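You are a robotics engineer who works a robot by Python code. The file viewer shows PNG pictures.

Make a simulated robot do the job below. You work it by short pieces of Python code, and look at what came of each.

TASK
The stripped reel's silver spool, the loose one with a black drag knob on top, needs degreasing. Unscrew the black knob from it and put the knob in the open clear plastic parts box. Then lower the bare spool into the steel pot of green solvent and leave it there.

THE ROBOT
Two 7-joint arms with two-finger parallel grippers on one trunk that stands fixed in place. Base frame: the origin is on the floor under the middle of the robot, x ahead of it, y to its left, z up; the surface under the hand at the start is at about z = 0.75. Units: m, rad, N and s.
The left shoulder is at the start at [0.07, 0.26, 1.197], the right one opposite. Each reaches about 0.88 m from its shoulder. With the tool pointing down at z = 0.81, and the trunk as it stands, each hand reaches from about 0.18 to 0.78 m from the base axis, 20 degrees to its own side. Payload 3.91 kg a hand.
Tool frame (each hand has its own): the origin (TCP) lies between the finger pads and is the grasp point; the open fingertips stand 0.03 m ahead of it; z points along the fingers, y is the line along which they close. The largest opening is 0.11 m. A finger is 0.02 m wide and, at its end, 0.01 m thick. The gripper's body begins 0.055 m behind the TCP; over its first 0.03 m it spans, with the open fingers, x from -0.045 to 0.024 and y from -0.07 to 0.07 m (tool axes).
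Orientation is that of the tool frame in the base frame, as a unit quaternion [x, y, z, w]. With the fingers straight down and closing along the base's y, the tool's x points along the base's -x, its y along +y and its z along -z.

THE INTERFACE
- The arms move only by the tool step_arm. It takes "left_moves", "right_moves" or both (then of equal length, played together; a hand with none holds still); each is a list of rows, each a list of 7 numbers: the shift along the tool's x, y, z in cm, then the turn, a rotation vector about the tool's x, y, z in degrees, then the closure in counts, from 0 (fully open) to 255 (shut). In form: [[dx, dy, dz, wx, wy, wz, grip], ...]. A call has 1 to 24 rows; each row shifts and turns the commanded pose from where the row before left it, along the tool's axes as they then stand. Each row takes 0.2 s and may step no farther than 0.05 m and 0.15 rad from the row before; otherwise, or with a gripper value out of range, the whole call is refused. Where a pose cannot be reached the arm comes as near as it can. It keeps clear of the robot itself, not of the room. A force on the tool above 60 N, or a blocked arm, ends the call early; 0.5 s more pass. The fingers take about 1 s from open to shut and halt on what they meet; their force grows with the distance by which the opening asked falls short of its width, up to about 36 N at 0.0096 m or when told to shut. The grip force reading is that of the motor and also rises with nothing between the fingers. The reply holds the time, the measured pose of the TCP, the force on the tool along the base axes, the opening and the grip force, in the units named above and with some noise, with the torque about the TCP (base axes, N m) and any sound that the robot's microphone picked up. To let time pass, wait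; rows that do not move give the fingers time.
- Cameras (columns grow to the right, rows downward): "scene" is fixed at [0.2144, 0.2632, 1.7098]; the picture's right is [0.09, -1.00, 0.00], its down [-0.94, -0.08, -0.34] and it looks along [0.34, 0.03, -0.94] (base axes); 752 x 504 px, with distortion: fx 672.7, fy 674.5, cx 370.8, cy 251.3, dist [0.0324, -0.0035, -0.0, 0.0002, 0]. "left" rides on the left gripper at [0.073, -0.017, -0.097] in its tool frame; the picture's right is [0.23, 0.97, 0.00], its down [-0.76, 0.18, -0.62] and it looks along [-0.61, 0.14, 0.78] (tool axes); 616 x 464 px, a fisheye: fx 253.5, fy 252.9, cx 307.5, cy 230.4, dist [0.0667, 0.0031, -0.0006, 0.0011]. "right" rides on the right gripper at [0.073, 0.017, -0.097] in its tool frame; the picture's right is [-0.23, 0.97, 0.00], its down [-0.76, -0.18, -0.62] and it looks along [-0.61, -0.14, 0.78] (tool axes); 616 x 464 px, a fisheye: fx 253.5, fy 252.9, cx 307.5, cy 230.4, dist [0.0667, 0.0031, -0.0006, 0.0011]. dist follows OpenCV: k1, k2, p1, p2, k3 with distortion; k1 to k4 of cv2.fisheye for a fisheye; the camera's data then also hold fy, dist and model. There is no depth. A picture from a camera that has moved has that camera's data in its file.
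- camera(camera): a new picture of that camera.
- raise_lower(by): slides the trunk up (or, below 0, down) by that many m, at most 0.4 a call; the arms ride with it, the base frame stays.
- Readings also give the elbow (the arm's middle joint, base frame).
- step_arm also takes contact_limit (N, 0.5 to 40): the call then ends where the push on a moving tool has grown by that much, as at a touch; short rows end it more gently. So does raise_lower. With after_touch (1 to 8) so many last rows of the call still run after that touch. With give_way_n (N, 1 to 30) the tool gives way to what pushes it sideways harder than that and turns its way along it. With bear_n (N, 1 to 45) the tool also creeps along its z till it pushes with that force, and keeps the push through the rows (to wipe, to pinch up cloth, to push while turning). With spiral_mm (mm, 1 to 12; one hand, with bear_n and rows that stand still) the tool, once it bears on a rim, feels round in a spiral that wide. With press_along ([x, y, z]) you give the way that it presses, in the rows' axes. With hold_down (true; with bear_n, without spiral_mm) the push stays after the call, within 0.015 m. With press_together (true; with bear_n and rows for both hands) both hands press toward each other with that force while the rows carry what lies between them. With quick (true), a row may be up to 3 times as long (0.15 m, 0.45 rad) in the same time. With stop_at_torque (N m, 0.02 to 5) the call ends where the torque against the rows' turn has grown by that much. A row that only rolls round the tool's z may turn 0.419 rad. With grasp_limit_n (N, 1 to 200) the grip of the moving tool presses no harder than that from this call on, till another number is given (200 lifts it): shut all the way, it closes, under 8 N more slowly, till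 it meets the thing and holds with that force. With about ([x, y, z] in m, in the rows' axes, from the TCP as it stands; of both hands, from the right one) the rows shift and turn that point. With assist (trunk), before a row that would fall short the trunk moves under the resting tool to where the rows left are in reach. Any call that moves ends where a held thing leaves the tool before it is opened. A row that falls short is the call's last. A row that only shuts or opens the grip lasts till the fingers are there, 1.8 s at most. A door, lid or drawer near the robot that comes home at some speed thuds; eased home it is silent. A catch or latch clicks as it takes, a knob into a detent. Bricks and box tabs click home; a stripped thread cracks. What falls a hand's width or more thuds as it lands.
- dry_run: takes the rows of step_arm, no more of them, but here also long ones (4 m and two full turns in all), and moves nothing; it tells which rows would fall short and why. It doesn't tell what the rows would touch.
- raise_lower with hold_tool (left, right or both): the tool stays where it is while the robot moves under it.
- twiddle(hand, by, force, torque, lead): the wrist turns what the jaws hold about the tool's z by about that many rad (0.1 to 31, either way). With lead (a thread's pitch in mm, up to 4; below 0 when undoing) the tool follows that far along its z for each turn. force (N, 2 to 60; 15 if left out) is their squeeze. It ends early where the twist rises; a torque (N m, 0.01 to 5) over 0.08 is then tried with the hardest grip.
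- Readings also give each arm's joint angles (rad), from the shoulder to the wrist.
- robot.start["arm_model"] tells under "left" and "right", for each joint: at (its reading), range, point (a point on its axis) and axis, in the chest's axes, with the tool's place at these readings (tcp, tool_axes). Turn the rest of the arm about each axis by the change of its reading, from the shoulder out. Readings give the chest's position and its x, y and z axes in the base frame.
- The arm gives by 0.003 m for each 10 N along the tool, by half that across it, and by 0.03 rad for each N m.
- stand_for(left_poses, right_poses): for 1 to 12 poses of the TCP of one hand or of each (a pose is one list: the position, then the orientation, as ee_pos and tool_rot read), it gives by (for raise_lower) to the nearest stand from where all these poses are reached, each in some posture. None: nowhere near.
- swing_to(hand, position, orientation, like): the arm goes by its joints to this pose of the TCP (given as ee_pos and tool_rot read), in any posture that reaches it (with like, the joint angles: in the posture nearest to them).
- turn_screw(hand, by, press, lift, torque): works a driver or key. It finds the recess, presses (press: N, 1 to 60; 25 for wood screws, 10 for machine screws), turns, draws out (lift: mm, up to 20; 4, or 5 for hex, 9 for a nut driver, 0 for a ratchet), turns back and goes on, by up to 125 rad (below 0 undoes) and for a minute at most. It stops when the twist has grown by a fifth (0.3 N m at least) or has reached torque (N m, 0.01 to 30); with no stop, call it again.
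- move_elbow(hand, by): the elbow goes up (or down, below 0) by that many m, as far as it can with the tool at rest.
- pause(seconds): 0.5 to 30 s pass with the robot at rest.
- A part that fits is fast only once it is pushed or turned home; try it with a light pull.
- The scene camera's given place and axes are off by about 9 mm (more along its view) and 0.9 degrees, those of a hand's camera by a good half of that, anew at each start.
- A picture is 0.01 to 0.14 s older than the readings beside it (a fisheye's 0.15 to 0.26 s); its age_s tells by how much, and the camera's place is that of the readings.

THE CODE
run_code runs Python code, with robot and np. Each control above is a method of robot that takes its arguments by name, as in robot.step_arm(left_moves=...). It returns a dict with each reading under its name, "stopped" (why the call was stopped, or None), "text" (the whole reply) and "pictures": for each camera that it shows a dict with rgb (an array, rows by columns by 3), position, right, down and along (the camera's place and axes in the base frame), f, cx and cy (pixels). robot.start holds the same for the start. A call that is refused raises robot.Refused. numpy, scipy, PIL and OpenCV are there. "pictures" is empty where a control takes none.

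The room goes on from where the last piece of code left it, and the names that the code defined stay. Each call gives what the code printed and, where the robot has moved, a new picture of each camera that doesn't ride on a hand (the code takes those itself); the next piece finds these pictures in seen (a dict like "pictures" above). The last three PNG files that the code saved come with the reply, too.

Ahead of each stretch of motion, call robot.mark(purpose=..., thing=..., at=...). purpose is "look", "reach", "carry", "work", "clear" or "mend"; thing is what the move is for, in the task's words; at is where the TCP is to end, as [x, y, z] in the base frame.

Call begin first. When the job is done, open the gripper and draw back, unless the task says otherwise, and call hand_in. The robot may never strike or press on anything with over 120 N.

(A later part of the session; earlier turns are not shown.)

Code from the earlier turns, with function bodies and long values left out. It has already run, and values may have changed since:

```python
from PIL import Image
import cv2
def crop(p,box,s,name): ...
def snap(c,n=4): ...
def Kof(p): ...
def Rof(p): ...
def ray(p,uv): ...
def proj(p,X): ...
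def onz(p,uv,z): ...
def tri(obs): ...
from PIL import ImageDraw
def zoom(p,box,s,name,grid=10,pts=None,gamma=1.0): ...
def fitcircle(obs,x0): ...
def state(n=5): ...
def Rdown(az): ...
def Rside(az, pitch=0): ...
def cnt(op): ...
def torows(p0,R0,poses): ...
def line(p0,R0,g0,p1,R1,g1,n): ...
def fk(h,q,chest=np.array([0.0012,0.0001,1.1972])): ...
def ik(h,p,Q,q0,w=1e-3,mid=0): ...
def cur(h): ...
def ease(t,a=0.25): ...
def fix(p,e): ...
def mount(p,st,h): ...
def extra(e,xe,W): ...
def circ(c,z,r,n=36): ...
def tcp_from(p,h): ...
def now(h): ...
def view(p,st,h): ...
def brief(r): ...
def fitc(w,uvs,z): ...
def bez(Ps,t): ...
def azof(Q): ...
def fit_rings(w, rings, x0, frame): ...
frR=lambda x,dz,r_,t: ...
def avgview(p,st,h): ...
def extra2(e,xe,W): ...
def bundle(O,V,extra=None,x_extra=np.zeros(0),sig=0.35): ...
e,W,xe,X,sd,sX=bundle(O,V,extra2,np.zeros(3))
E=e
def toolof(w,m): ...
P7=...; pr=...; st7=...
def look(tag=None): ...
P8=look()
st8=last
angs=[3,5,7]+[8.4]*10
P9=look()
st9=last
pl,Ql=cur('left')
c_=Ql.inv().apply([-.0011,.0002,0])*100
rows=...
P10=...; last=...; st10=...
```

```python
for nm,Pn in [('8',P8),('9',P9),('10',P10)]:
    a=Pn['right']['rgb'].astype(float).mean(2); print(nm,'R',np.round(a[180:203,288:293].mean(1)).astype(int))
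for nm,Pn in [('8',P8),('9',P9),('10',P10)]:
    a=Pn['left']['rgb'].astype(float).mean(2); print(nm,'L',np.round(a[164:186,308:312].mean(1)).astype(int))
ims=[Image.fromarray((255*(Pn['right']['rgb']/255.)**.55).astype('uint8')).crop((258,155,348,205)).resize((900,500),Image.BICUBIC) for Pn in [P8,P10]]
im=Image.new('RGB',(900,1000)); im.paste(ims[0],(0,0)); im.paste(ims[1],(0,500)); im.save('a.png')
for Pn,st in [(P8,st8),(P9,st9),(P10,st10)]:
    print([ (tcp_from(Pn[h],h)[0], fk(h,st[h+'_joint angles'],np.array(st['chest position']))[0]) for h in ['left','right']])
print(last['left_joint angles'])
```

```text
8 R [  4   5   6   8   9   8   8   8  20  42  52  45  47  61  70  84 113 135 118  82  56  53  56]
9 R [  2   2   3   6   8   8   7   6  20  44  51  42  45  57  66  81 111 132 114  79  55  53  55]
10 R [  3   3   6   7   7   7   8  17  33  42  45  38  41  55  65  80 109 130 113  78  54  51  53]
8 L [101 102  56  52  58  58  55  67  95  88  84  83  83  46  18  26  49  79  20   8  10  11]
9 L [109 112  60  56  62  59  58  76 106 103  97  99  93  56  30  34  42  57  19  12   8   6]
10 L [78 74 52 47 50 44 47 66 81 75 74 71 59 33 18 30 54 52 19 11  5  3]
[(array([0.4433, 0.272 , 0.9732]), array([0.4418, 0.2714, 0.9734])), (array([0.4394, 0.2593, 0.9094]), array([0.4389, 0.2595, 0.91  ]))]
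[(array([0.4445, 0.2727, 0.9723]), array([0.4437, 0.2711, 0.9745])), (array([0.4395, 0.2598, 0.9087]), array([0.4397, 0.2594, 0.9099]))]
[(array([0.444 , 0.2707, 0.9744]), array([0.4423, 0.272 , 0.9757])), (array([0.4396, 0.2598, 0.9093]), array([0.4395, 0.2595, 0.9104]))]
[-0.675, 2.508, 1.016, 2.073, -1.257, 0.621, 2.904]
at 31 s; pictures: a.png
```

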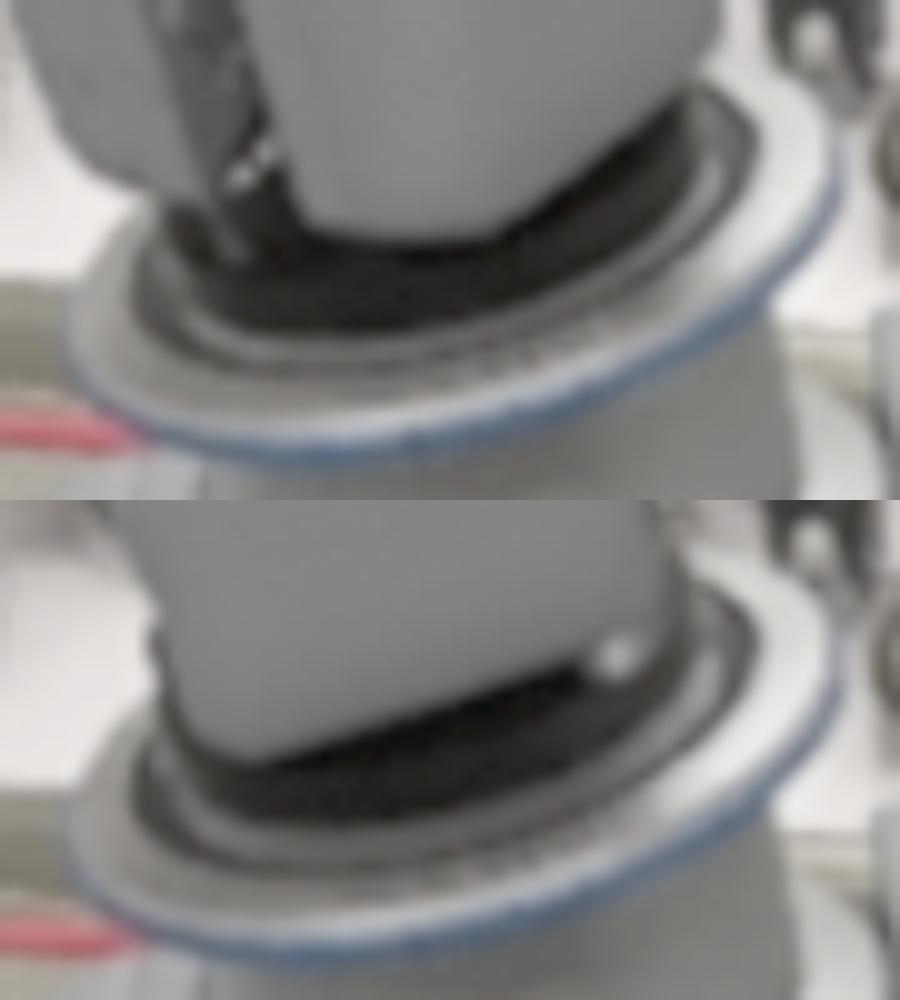

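```python
pl,Ql=cur('left'); go=cnt(.034)
half=[10,20,24,24,24,24,24,20,10]; half=[a*180/sum(half) for a in half]
half=[11,20,23.6,23.6,23.6,23.6,23.6,20,11]
c_=Ql.inv().apply([-.0008,0,0])*100
rows=[[0,0,0,0,0,0,go],[float(c_[0]),float(c_[1]),0,0,0,0,go]]+[[0,0,.07/9,0,0,a,go] for a in half]
last=robot.step_arm(left_moves=rows); brief(last)
P11=look(); st11=last
```

```text
t 34.0 stopped None
left [0.4426, 0.2711, 0.9737] [1.0, -0.007, -0.001, 0.002] [0.1, 0.3, 0.4] [0.02, -0.02, 0.01] 0.0339 0.1
right [0.4392, 0.2593, 0.9092] [0.563, 0.433, 0.557, -0.431] [0.4, -0.8, -0.6] [0.02, 0.01, -0.02] 0.037 34.9
["left joints allow a turn about the tool's z of: [2.793, -3.142]"]
at 34 s; pictures: scene, a.png, b.png
```

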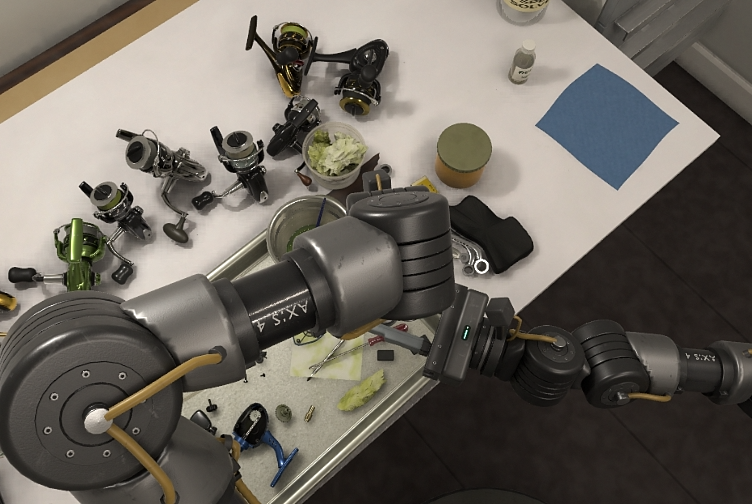

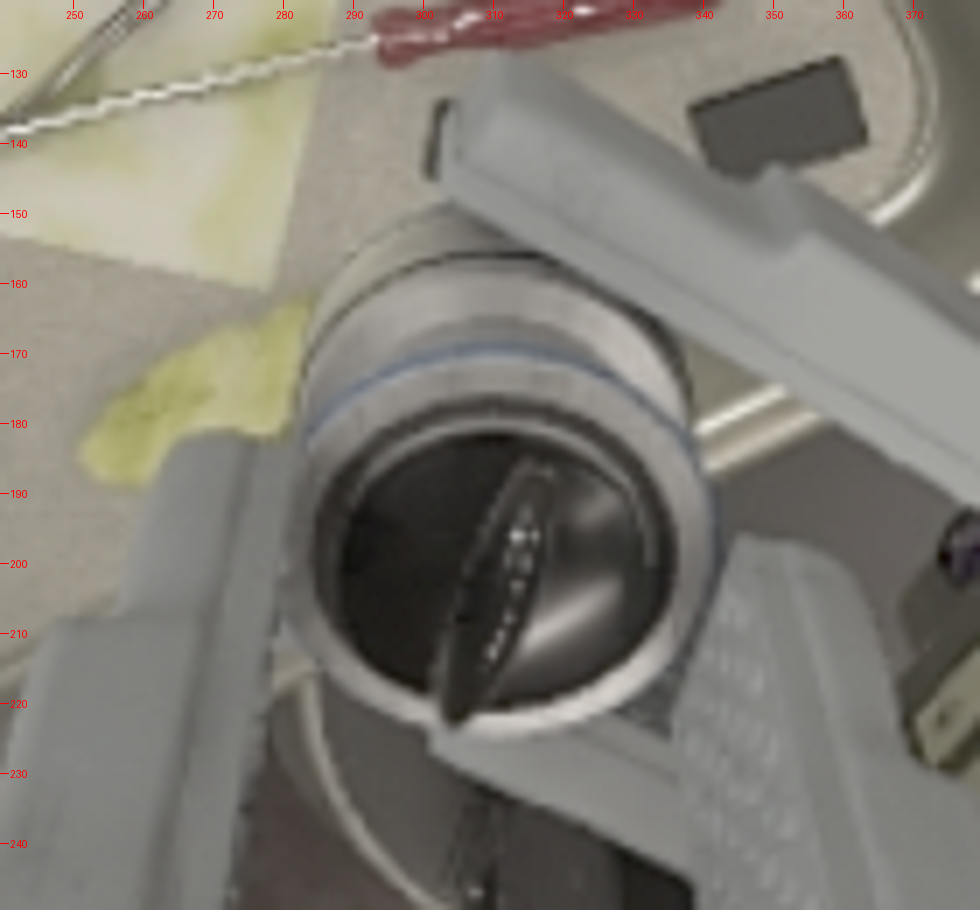

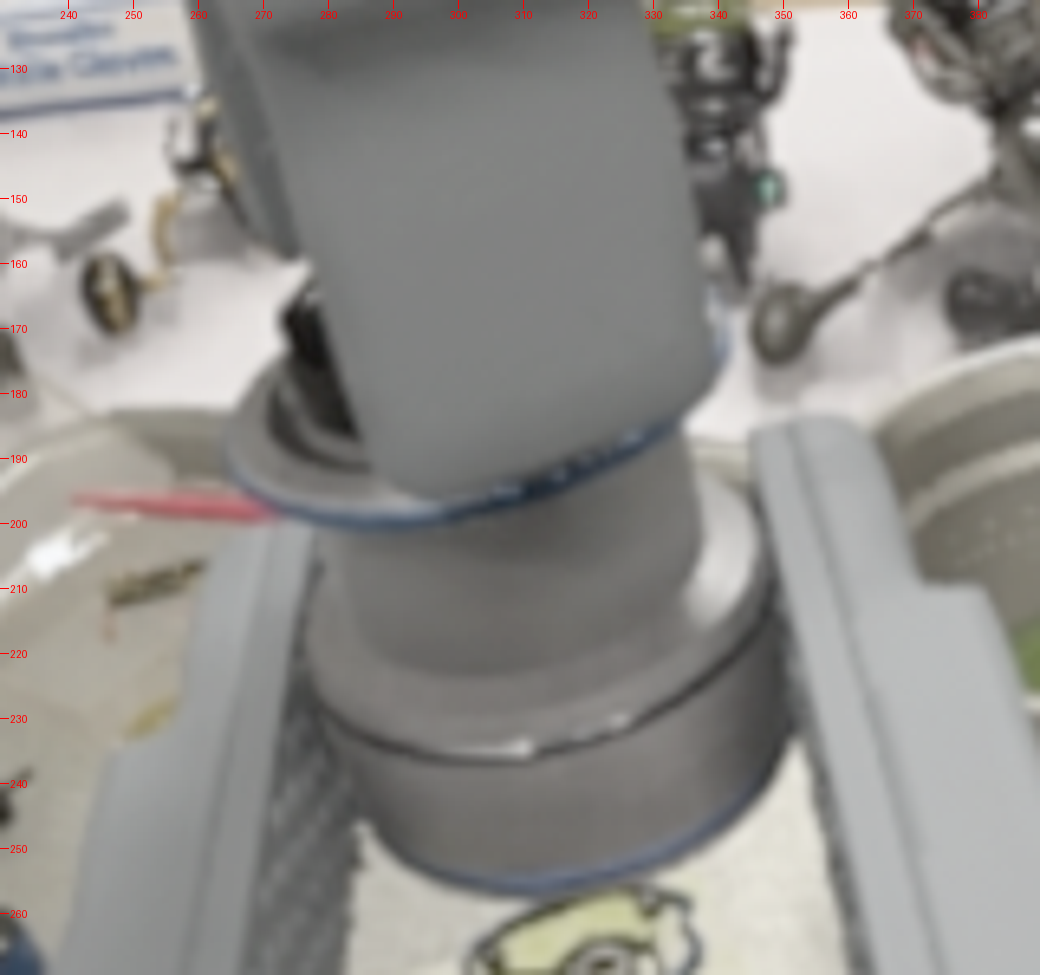

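```python
PULL=.2
def stroke():
    global last
    rows=[[0,0,0,0,0,0,255],[0,0,0,0,0,0,255]]+[[0,0,-PULL*w,0,0,-a,255] for a,w in zip(half,np.array([1,1,1,1,2,3,4,4,3])/20)]+[[0,0,0,0,0,0,255]]*2
    last=robot.step_arm(left_moves=[[float(v) for v in r_] for r_ in rows]); brief(last)
def back(down):
    global last
    rows=[[0,0,0,0,0,0,go]]+[[0,0,down/9,0,0,a,go] for a in half]
    last=robot.step_arm(left_moves=rows); brief(last)
def prof(Pn):
    a=Pn['right']['rgb'].astype(float).mean(2); print('R',np.round(a[180:203,288:293].mean(1)).astype(int))
    a=Pn['left']['rgb'].astype(float).mean(2); print('L',np.round(a[164:186,308:312].mean(1)).astype(int))
prof(P11)
stroke(); P12=look(); prof(P12)
```

```text
R [ 81  80  79  79  78  77  77  76  76  75  75  73  72  71  75  87 107 117 101  69  44  43  50]
L [ 97  76  71  76  74  67  86 111 101  96  95  96  49  27  29  48  75  36   4   7  11  12]
t 37.3 stopped None
left [0.4438, 0.273, 0.974] [0.006, 1.0, -0.002, 0.0] [-1.3, -0.9, -1.3] [0.03, 0.01, -0.02] 0.0046 35.8
right [0.44, 0.2615, 0.9093] [0.563, 0.433, 0.557, -0.43] [-0.7, 1.1, 1.4] [-0.07, -0.01, 0.0] 0.037 34.5
["left joints allow a turn about the tool's z of: [5.934, 0.0]"]
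R [  2   3   6   7   7   6   7  20  39  44  44  38  36  48  63  70  90 120 113  81  54  49  53]
L [73 57 59 58 48 59 74 76 69 65 68 38 22 18 32 49 42 16 11  5  3  3]
at 37 s; pictures: scene, a.png, b.png
```

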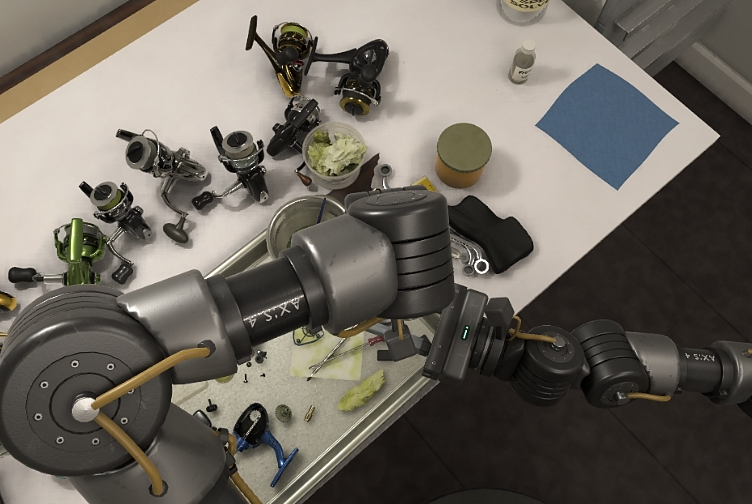

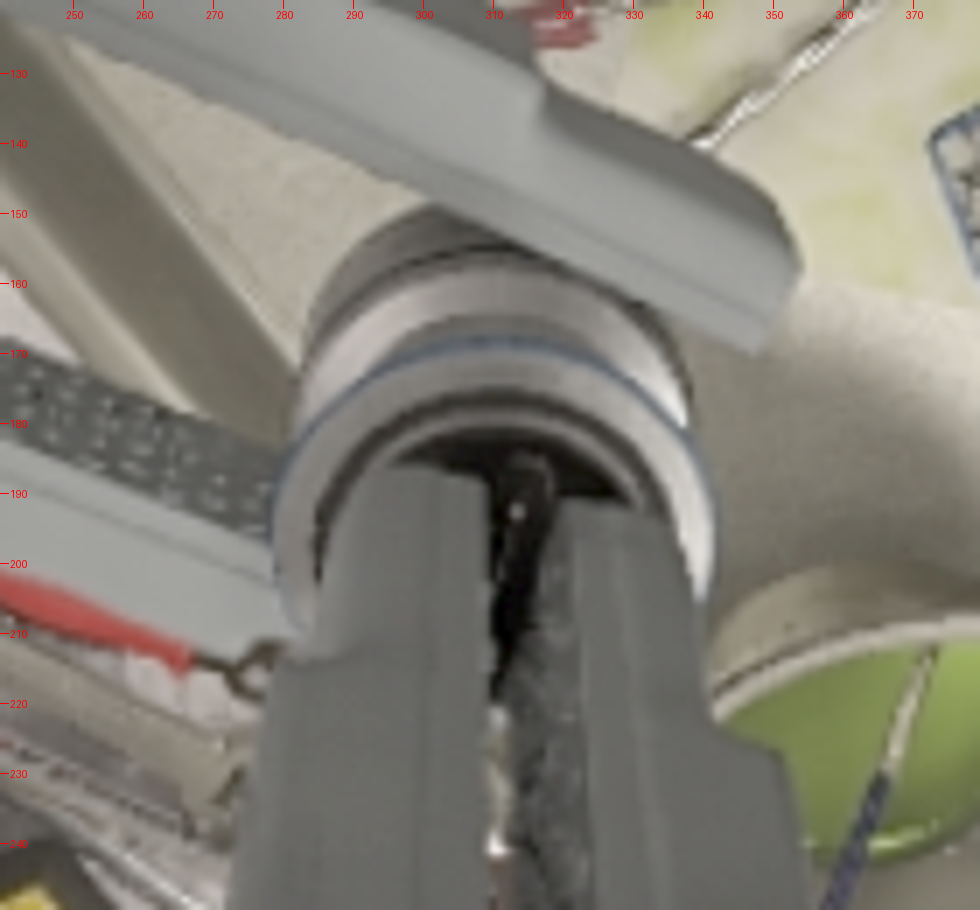

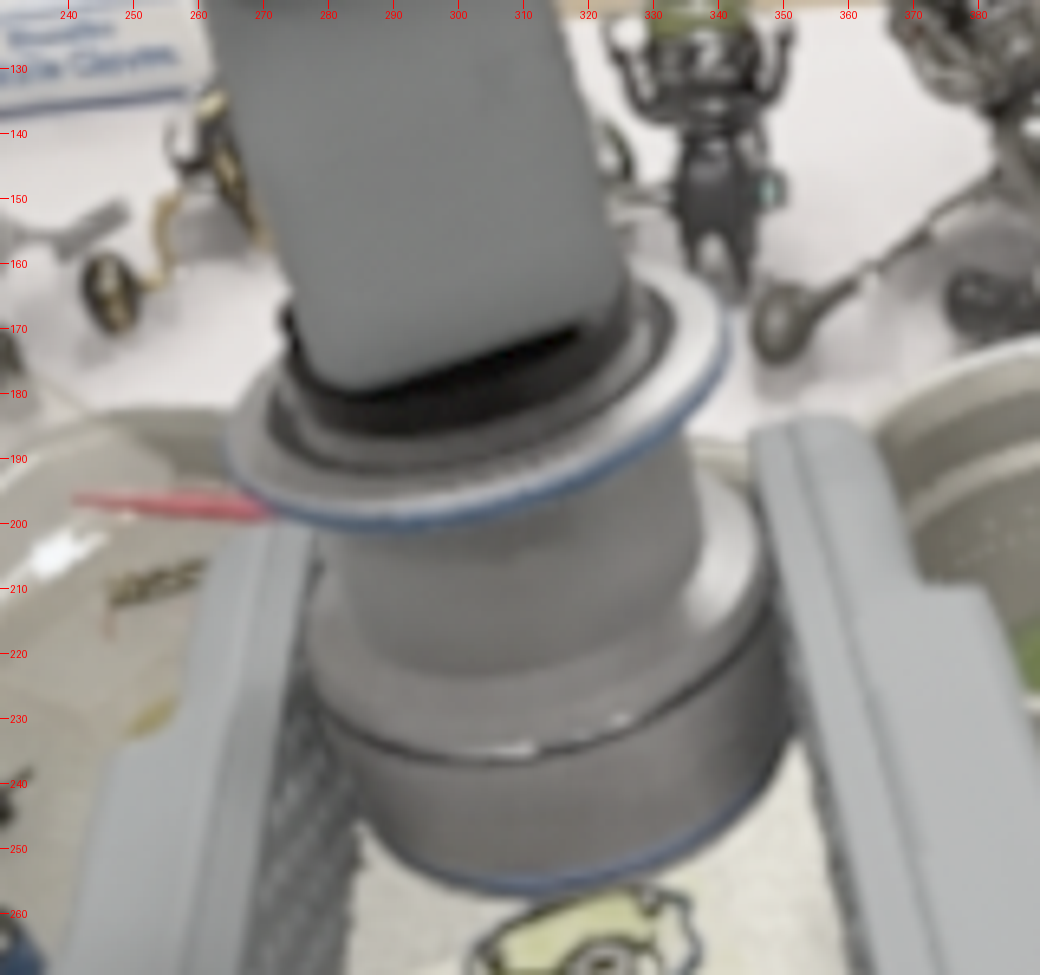

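```python
def edge(Pn):
    a=Pn['right']['rgb'].astype(float).mean(2)[:,296:303].mean(1)
    i=170+int(np.argmin(a[170:190]))
    while a[i]<18: i+=1
    return i-1+(18-a[i-1])/(a[i]-a[i-1])
print([edge(p) for p in [P8,P9,P10,P12]])
def cycle(down=.18):
    global last
    rows=[[0,0,0,0,0,0,go]]+[[0,0,down/9,0,0,a,go] for a in half]
    rows+=[[0,0,0,0,0,0,255],[0,0,0,0,0,0,255]]+[[0,0,-PULL*w,0,0,-a,255] for a,w in zip(half,np.array([1,1,1,1,2,3,4,4,3])/20)]+[[0,0,0,0,0,0,255]]*3
    last=robot.step_arm(left_moves=[[float(v) for v in r_] for r_ in rows]); brief(last)
e0=edge(P12); turns=1.4
for k in range(2):
    cycle(.19); turns+=.5; Pn=look(); e1=edge(Pn); print(turns,e1); prof(Pn)
    pull=(last['right_force'][2]-last['left_force'][2])/2
    stop=last['stopped'] or e0-e1>1.5 or pull<.5 or not .003<last['left_opening']<.006
    e0=e1
    if stop: break
```

```text
[np.float64(187.30245231607628), np.float64(187.0), np.float64(186.34076433121018), np.float64(185.94230769230768)]
t 43.5 stopped None
left [0.4439, 0.2719, 0.975] [0.006, 1.0, -0.004, 0.0] [0.1, -1.0, 0.5] [0.04, 0.03, 0.0] 0.0046 36.4
right [0.4401, 0.2615, 0.9091] [0.564, 0.434, 0.556, -0.429] [-0.3, 0.3, -0.7] [-0.06, -0.01, 0.04] 0.037 35.2
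["left joints allow a turn about the tool's z of: [5.934, 0.0]"]
1.9 185.56930693069307
R [  4   8   9   9   8   9  16  27  33  37  38  33  34  48  64  72  93 123 113  81  55  50  54]
L [52 50 53 39 54 73 80 78 78 75 49 23 18 41 59 46 13  7  4  4  4  4]
at 44 s; pictures: scene, a.png, b.png
```

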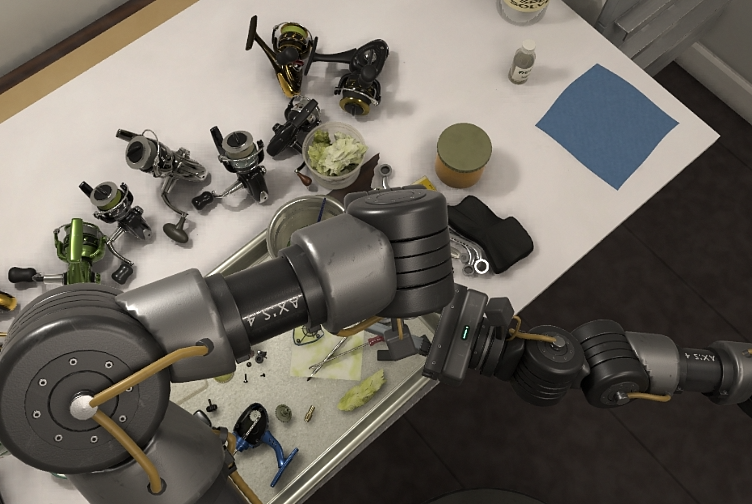

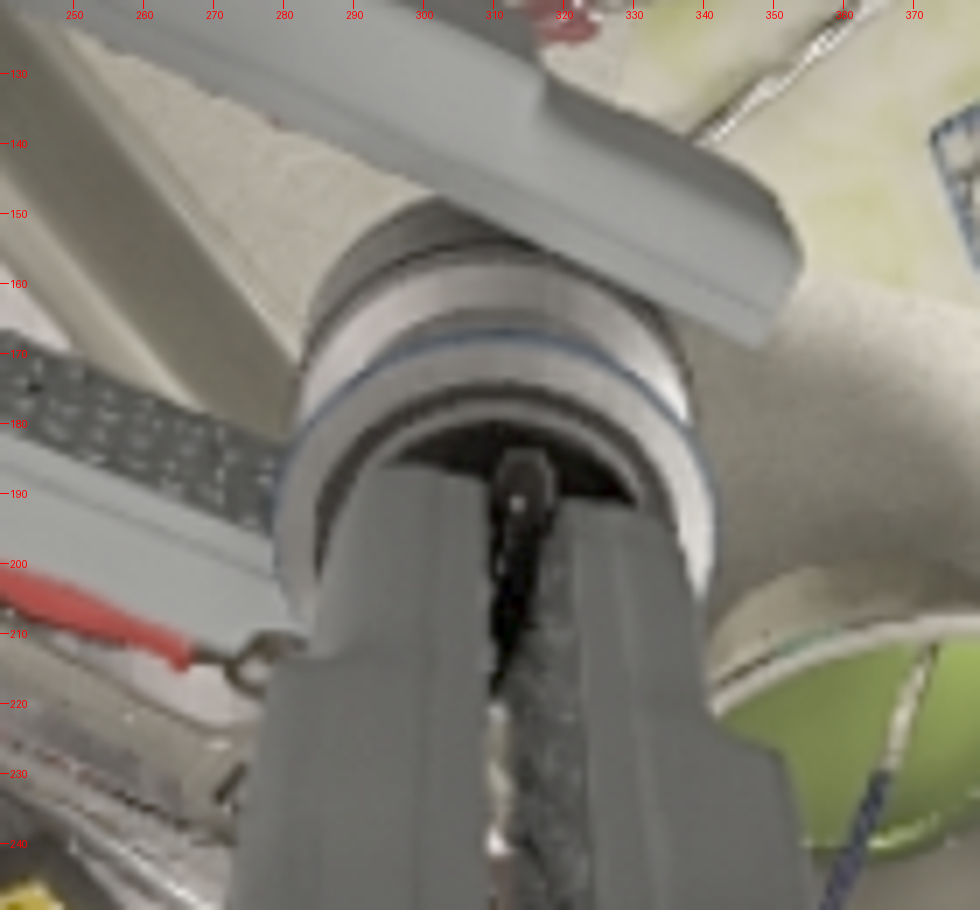

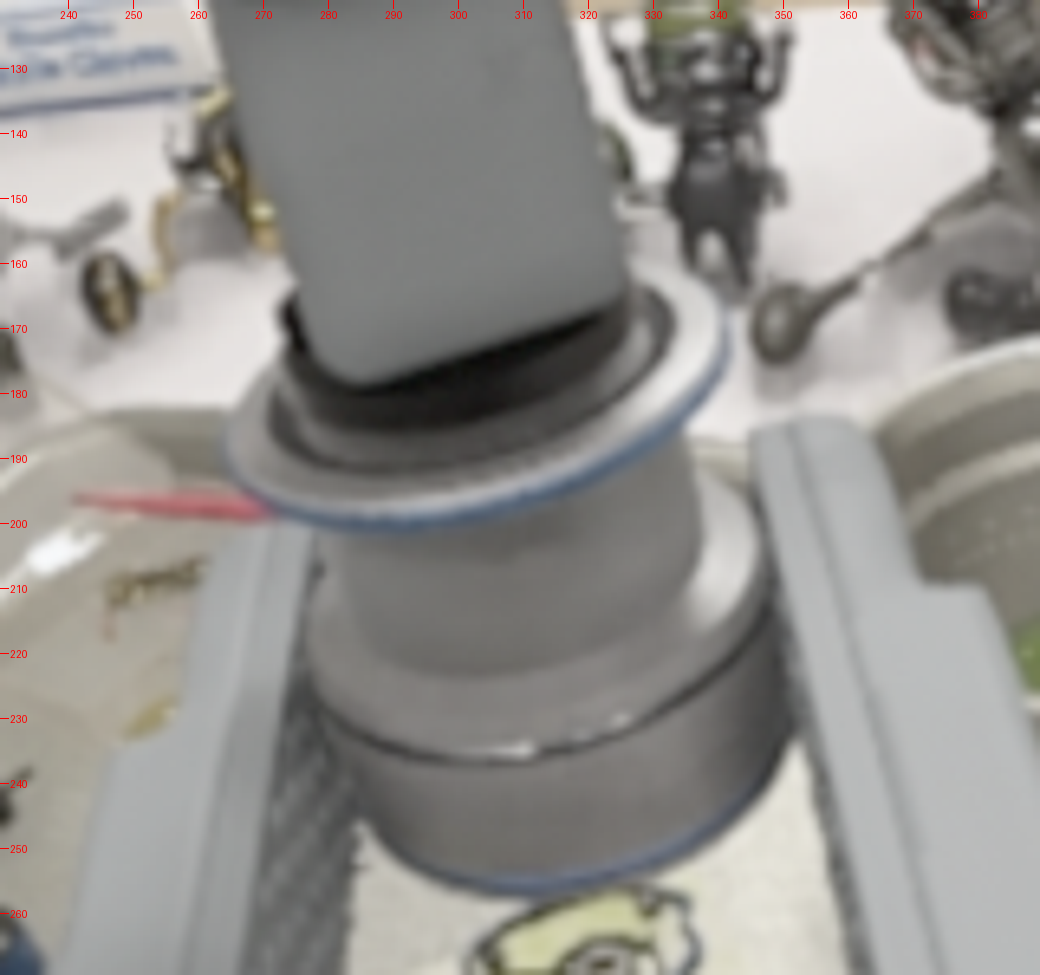

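```python
rows=[[0,0,-.1,0,0,0,255]]*6+[[0,0,-.2,0,0,0,255]]*3+[[0,0,-.4,0,0,0,255]]*2
last=robot.step_arm(left_moves=rows,contact_limit=3); brief(last)
Pn=look(); print(edge(Pn)); prof(Pn)
```

```text
t 44.8 stopped stopped in row 4 (left hand): the force on the tool changed by as much as was asked; the commanded pose now lies on the row's line, as far along as the tool got
left [0.444, 0.2724, 0.9748] [0.006, 1.0, -0.003, 0.001] [-0.3, 0.5, -0.7] [-0.01, -0.01, 0.0] 0.0046 36.1
right [0.4403, 0.2617, 0.9098] [0.563, 0.433, 0.557, -0.43] [-1.4, -0.2, 0.1] [0.01, 0.0, 0.0] 0.037 34.8
["left joints allow a turn about the tool's z of: [5.934, 0.0]", "stopped in row 4 (left hand): the force on the tool changed by as much as was asked; the commanded pose now lies on the row's line, as far along as the tool got"]
185.44927536231884
R [  4   8   9   9   8   9  17  28  35  38  39  34  35  50  66  74  95 125 116  82  56  52  56]
L [51 49 53 38 53 72 79 78 77 74 49 23 18 39 58 47 13  6  4  4  4  4]
at 45 s; pictures: scene, a.png, b.png
```

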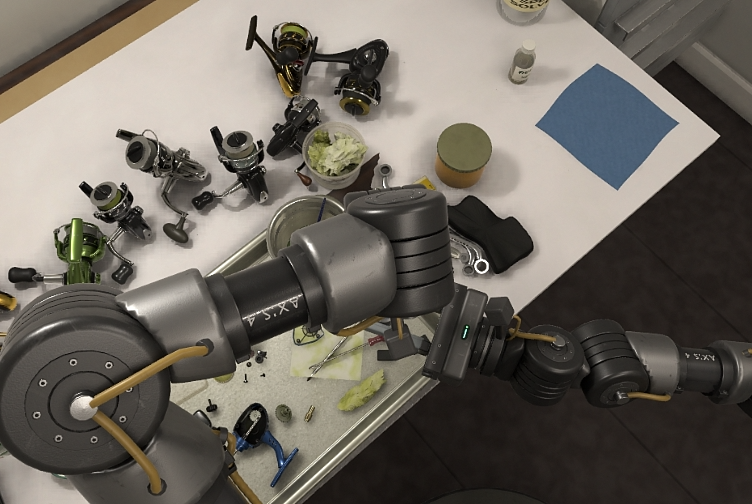

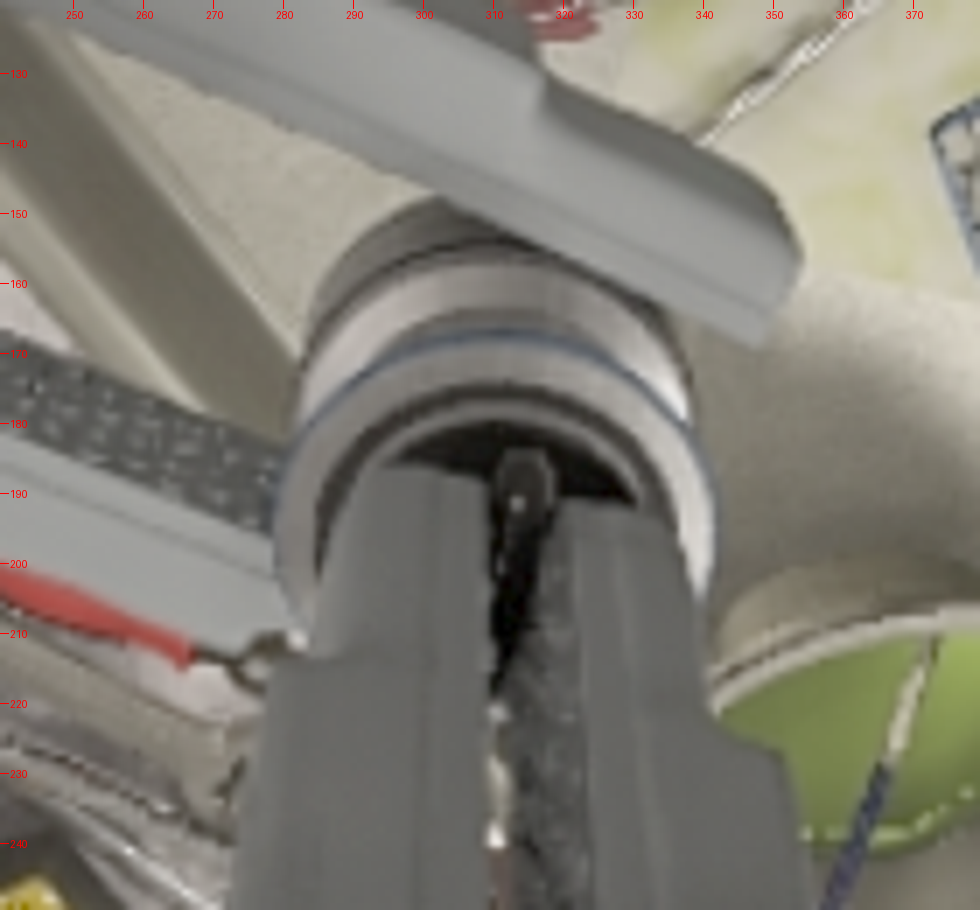

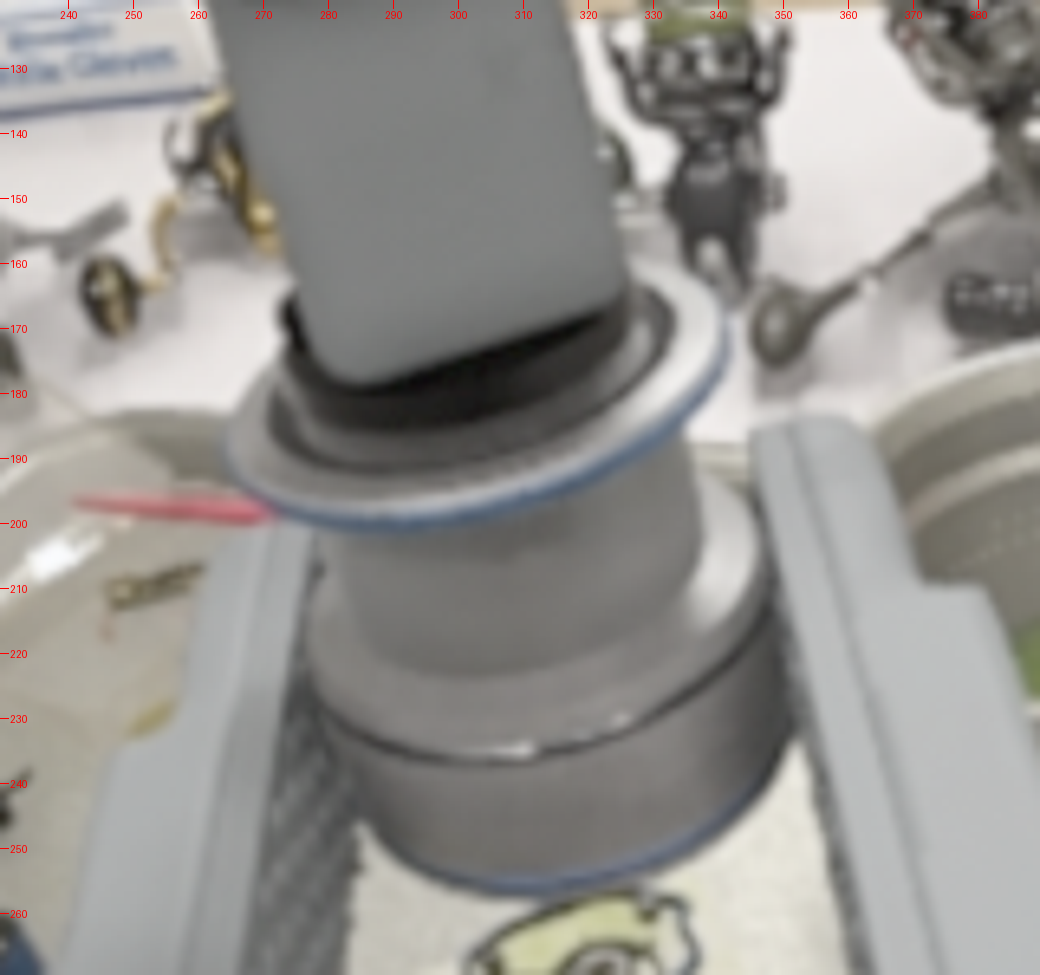

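```python
PULL=.3; e0=edge(Pn)
for k in range(2):
    cycle(.12 if k==0 else .29); turns+=.5; Pn=look(); e1=edge(Pn); print(turns,e1); prof(Pn)
    pull=(last['right_force'][2]-last['left_force'][2])/2
    stop=last['stopped'] or e0-e1>1.2 or pull<.5 or not .003<last['left_opening']<.006
    e0=e1
    if stop: break
```

```text
t 50.9 stopped None
left [0.4446, 0.2726, 0.9783] [0.007, 1.0, -0.004, -0.001] [-0.7, -0.5, 0.0] [-0.03, 0.01, 0.02] 0.0046 36.1
right [0.4395, 0.2601, 0.9094] [0.563, 0.433, 0.557, -0.43] [-0.1, -0.4, -0.4] [0.03, 0.01, 0.02] 0.037 35.7
["left joints allow a turn about the tool's z of: [5.934, 0.0]"]
2.4 181.23376623376623
R [ 10   9  16  25  31  32  33  34  37  43  46  39  45  59  68  83 116 136 117  81  55  53  55]
L [55 59 40 49 65 70 68 67 63 36 18 18 42 53 47 32 15  7  4  4  3  4]
at 51 s; pictures: scene, a.png, b.png
```

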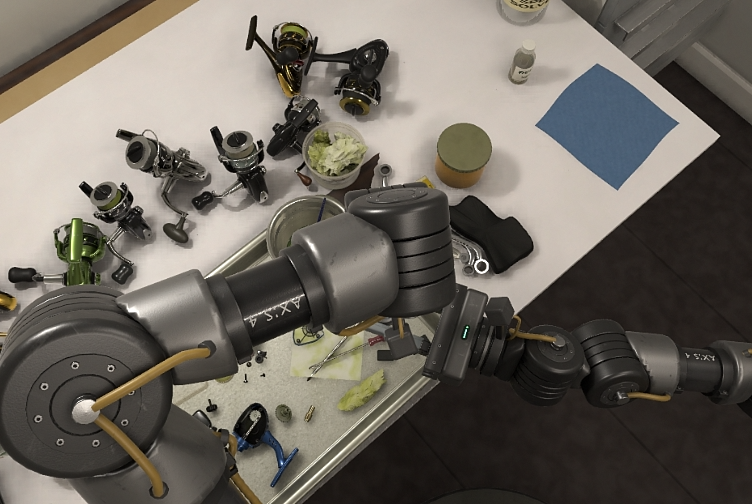

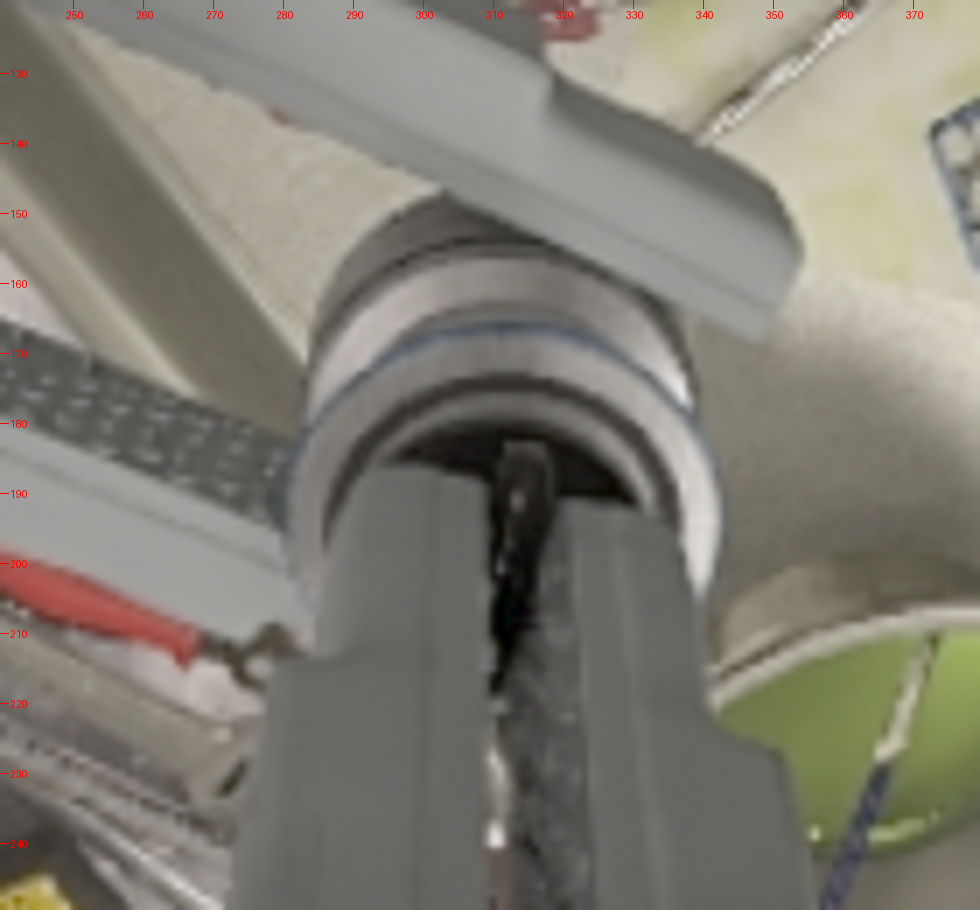

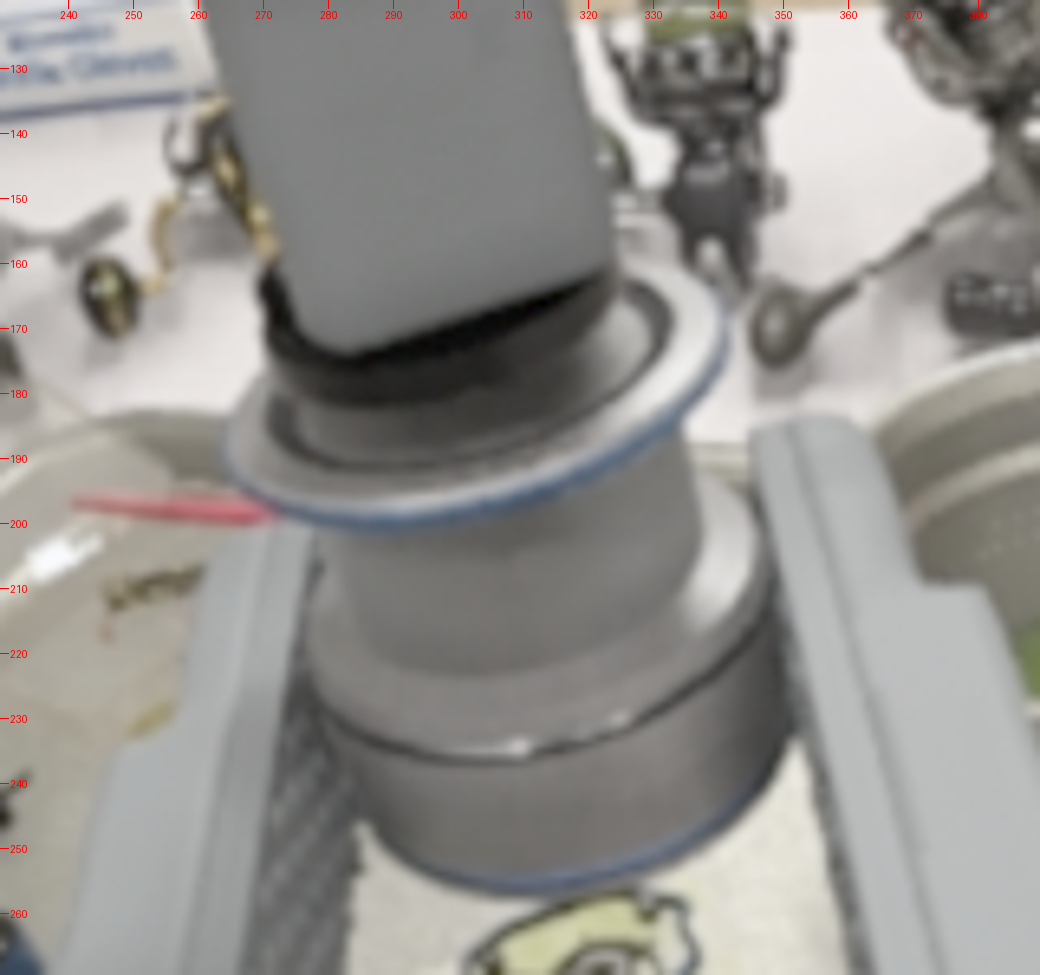

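```python
pl,Ql=cur('left')
robot.mark(purpose="carry",thing="black drag knob",at=[.36,.55,.795])
rows=[[0,0,-d,0,0,0,255] for d in [.2,.3,.4,.5,.5,.5,.4]]
last=robot.step_arm(left_moves=rows,contact_limit=4); brief(last)
P13={c:snap(c,8) for c in ['left','right']}; st13=last
zoom(P13['right'],(220,70,390,270),5,'a.png',gamma=.6)
def ortho(w,xr,yr,z,res=.0002,gamma=1,grid=.01,marks=None):
    xs=np.arange(xr[1],xr[0],-res); ys=np.arange(yr[1],yr[0],-res)
    Y,X_=np.meshgrid(ys,xs); uv=proj(w,np.c_[X_.ravel(),Y.ravel(),np.full(X_.size,z)]).astype('float32')
    a=cv2.remap(w['rgb'],uv[:,0].reshape(X_.shape),uv[:,1].reshape(X_.shape),cv2.INTER_CUBIC)
    im=Image.fromarray((255*(a/255.)**gamma).astype('uint8')); d=ImageDraw.Draw(im)
    for x in np.arange(np.ceil(xr[0]/grid)*grid,xr[1],grid): v=(xr[1]-x)/res; d.line([0,v,8,v],fill='red'); d.text((10,v-5),'%.2f'%x,fill='red')
    for y in np.arange(np.ceil(yr[0]/grid)*grid,yr[1],grid): u=(yr[1]-y)/res; d.line([u,0,u,8],fill='red'); d.text((u-10,10),'%.2f'%y,fill='red')
    if marks is not None:
        for m in marks: u=(yr[1]-m[1])/res; v=(xr[1]-m[0])/res; d.ellipse([u-1.5,v-1.5,u+1.5,v+1.5],fill='magenta')
    return im
def sheet(ims,name,nc=2):
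    w,h=ims[0].size; im=Image.new('RGB',(w*nc,h*((len(ims)+nc-1)//nc)))
    for i,a in enumerate(ims): im.paste(a,(i%nc*w,i//nc*h))
    im.save(name)
W['L7']=fix(avgview(P7['left'],st7,'left'),E['left'])
sheet([ortho(W[v],(.30,.45),(.48,.63),.770,.00025) for v in ['S0','L1','L6','L7']],'b.png')
sheet([ortho(W[v],(.30,.45),(.48,.63),.754,.00025) for v in ['S0','L1','L6','L7']],'c.png')
```

```text
t 52.8 stopped None
left [0.4429, 0.272, 1.0053] [0.007, 1.0, -0.004, 0.0] [0.9, 1.3, -0.8] [0.01, 0.0, 0.0] 0.0046 36.3
right [0.4396, 0.2602, 0.9092] [0.564, 0.433, 0.557, -0.43] [-0.1, 0.0, 0.4] [0.0, 0.0, -0.03] 0.037 35.2
["left joints allow a turn about the tool's z of: [5.76, -0.175]"]
at 53 s; pictures: scene, a.png, b.png, c.png
```

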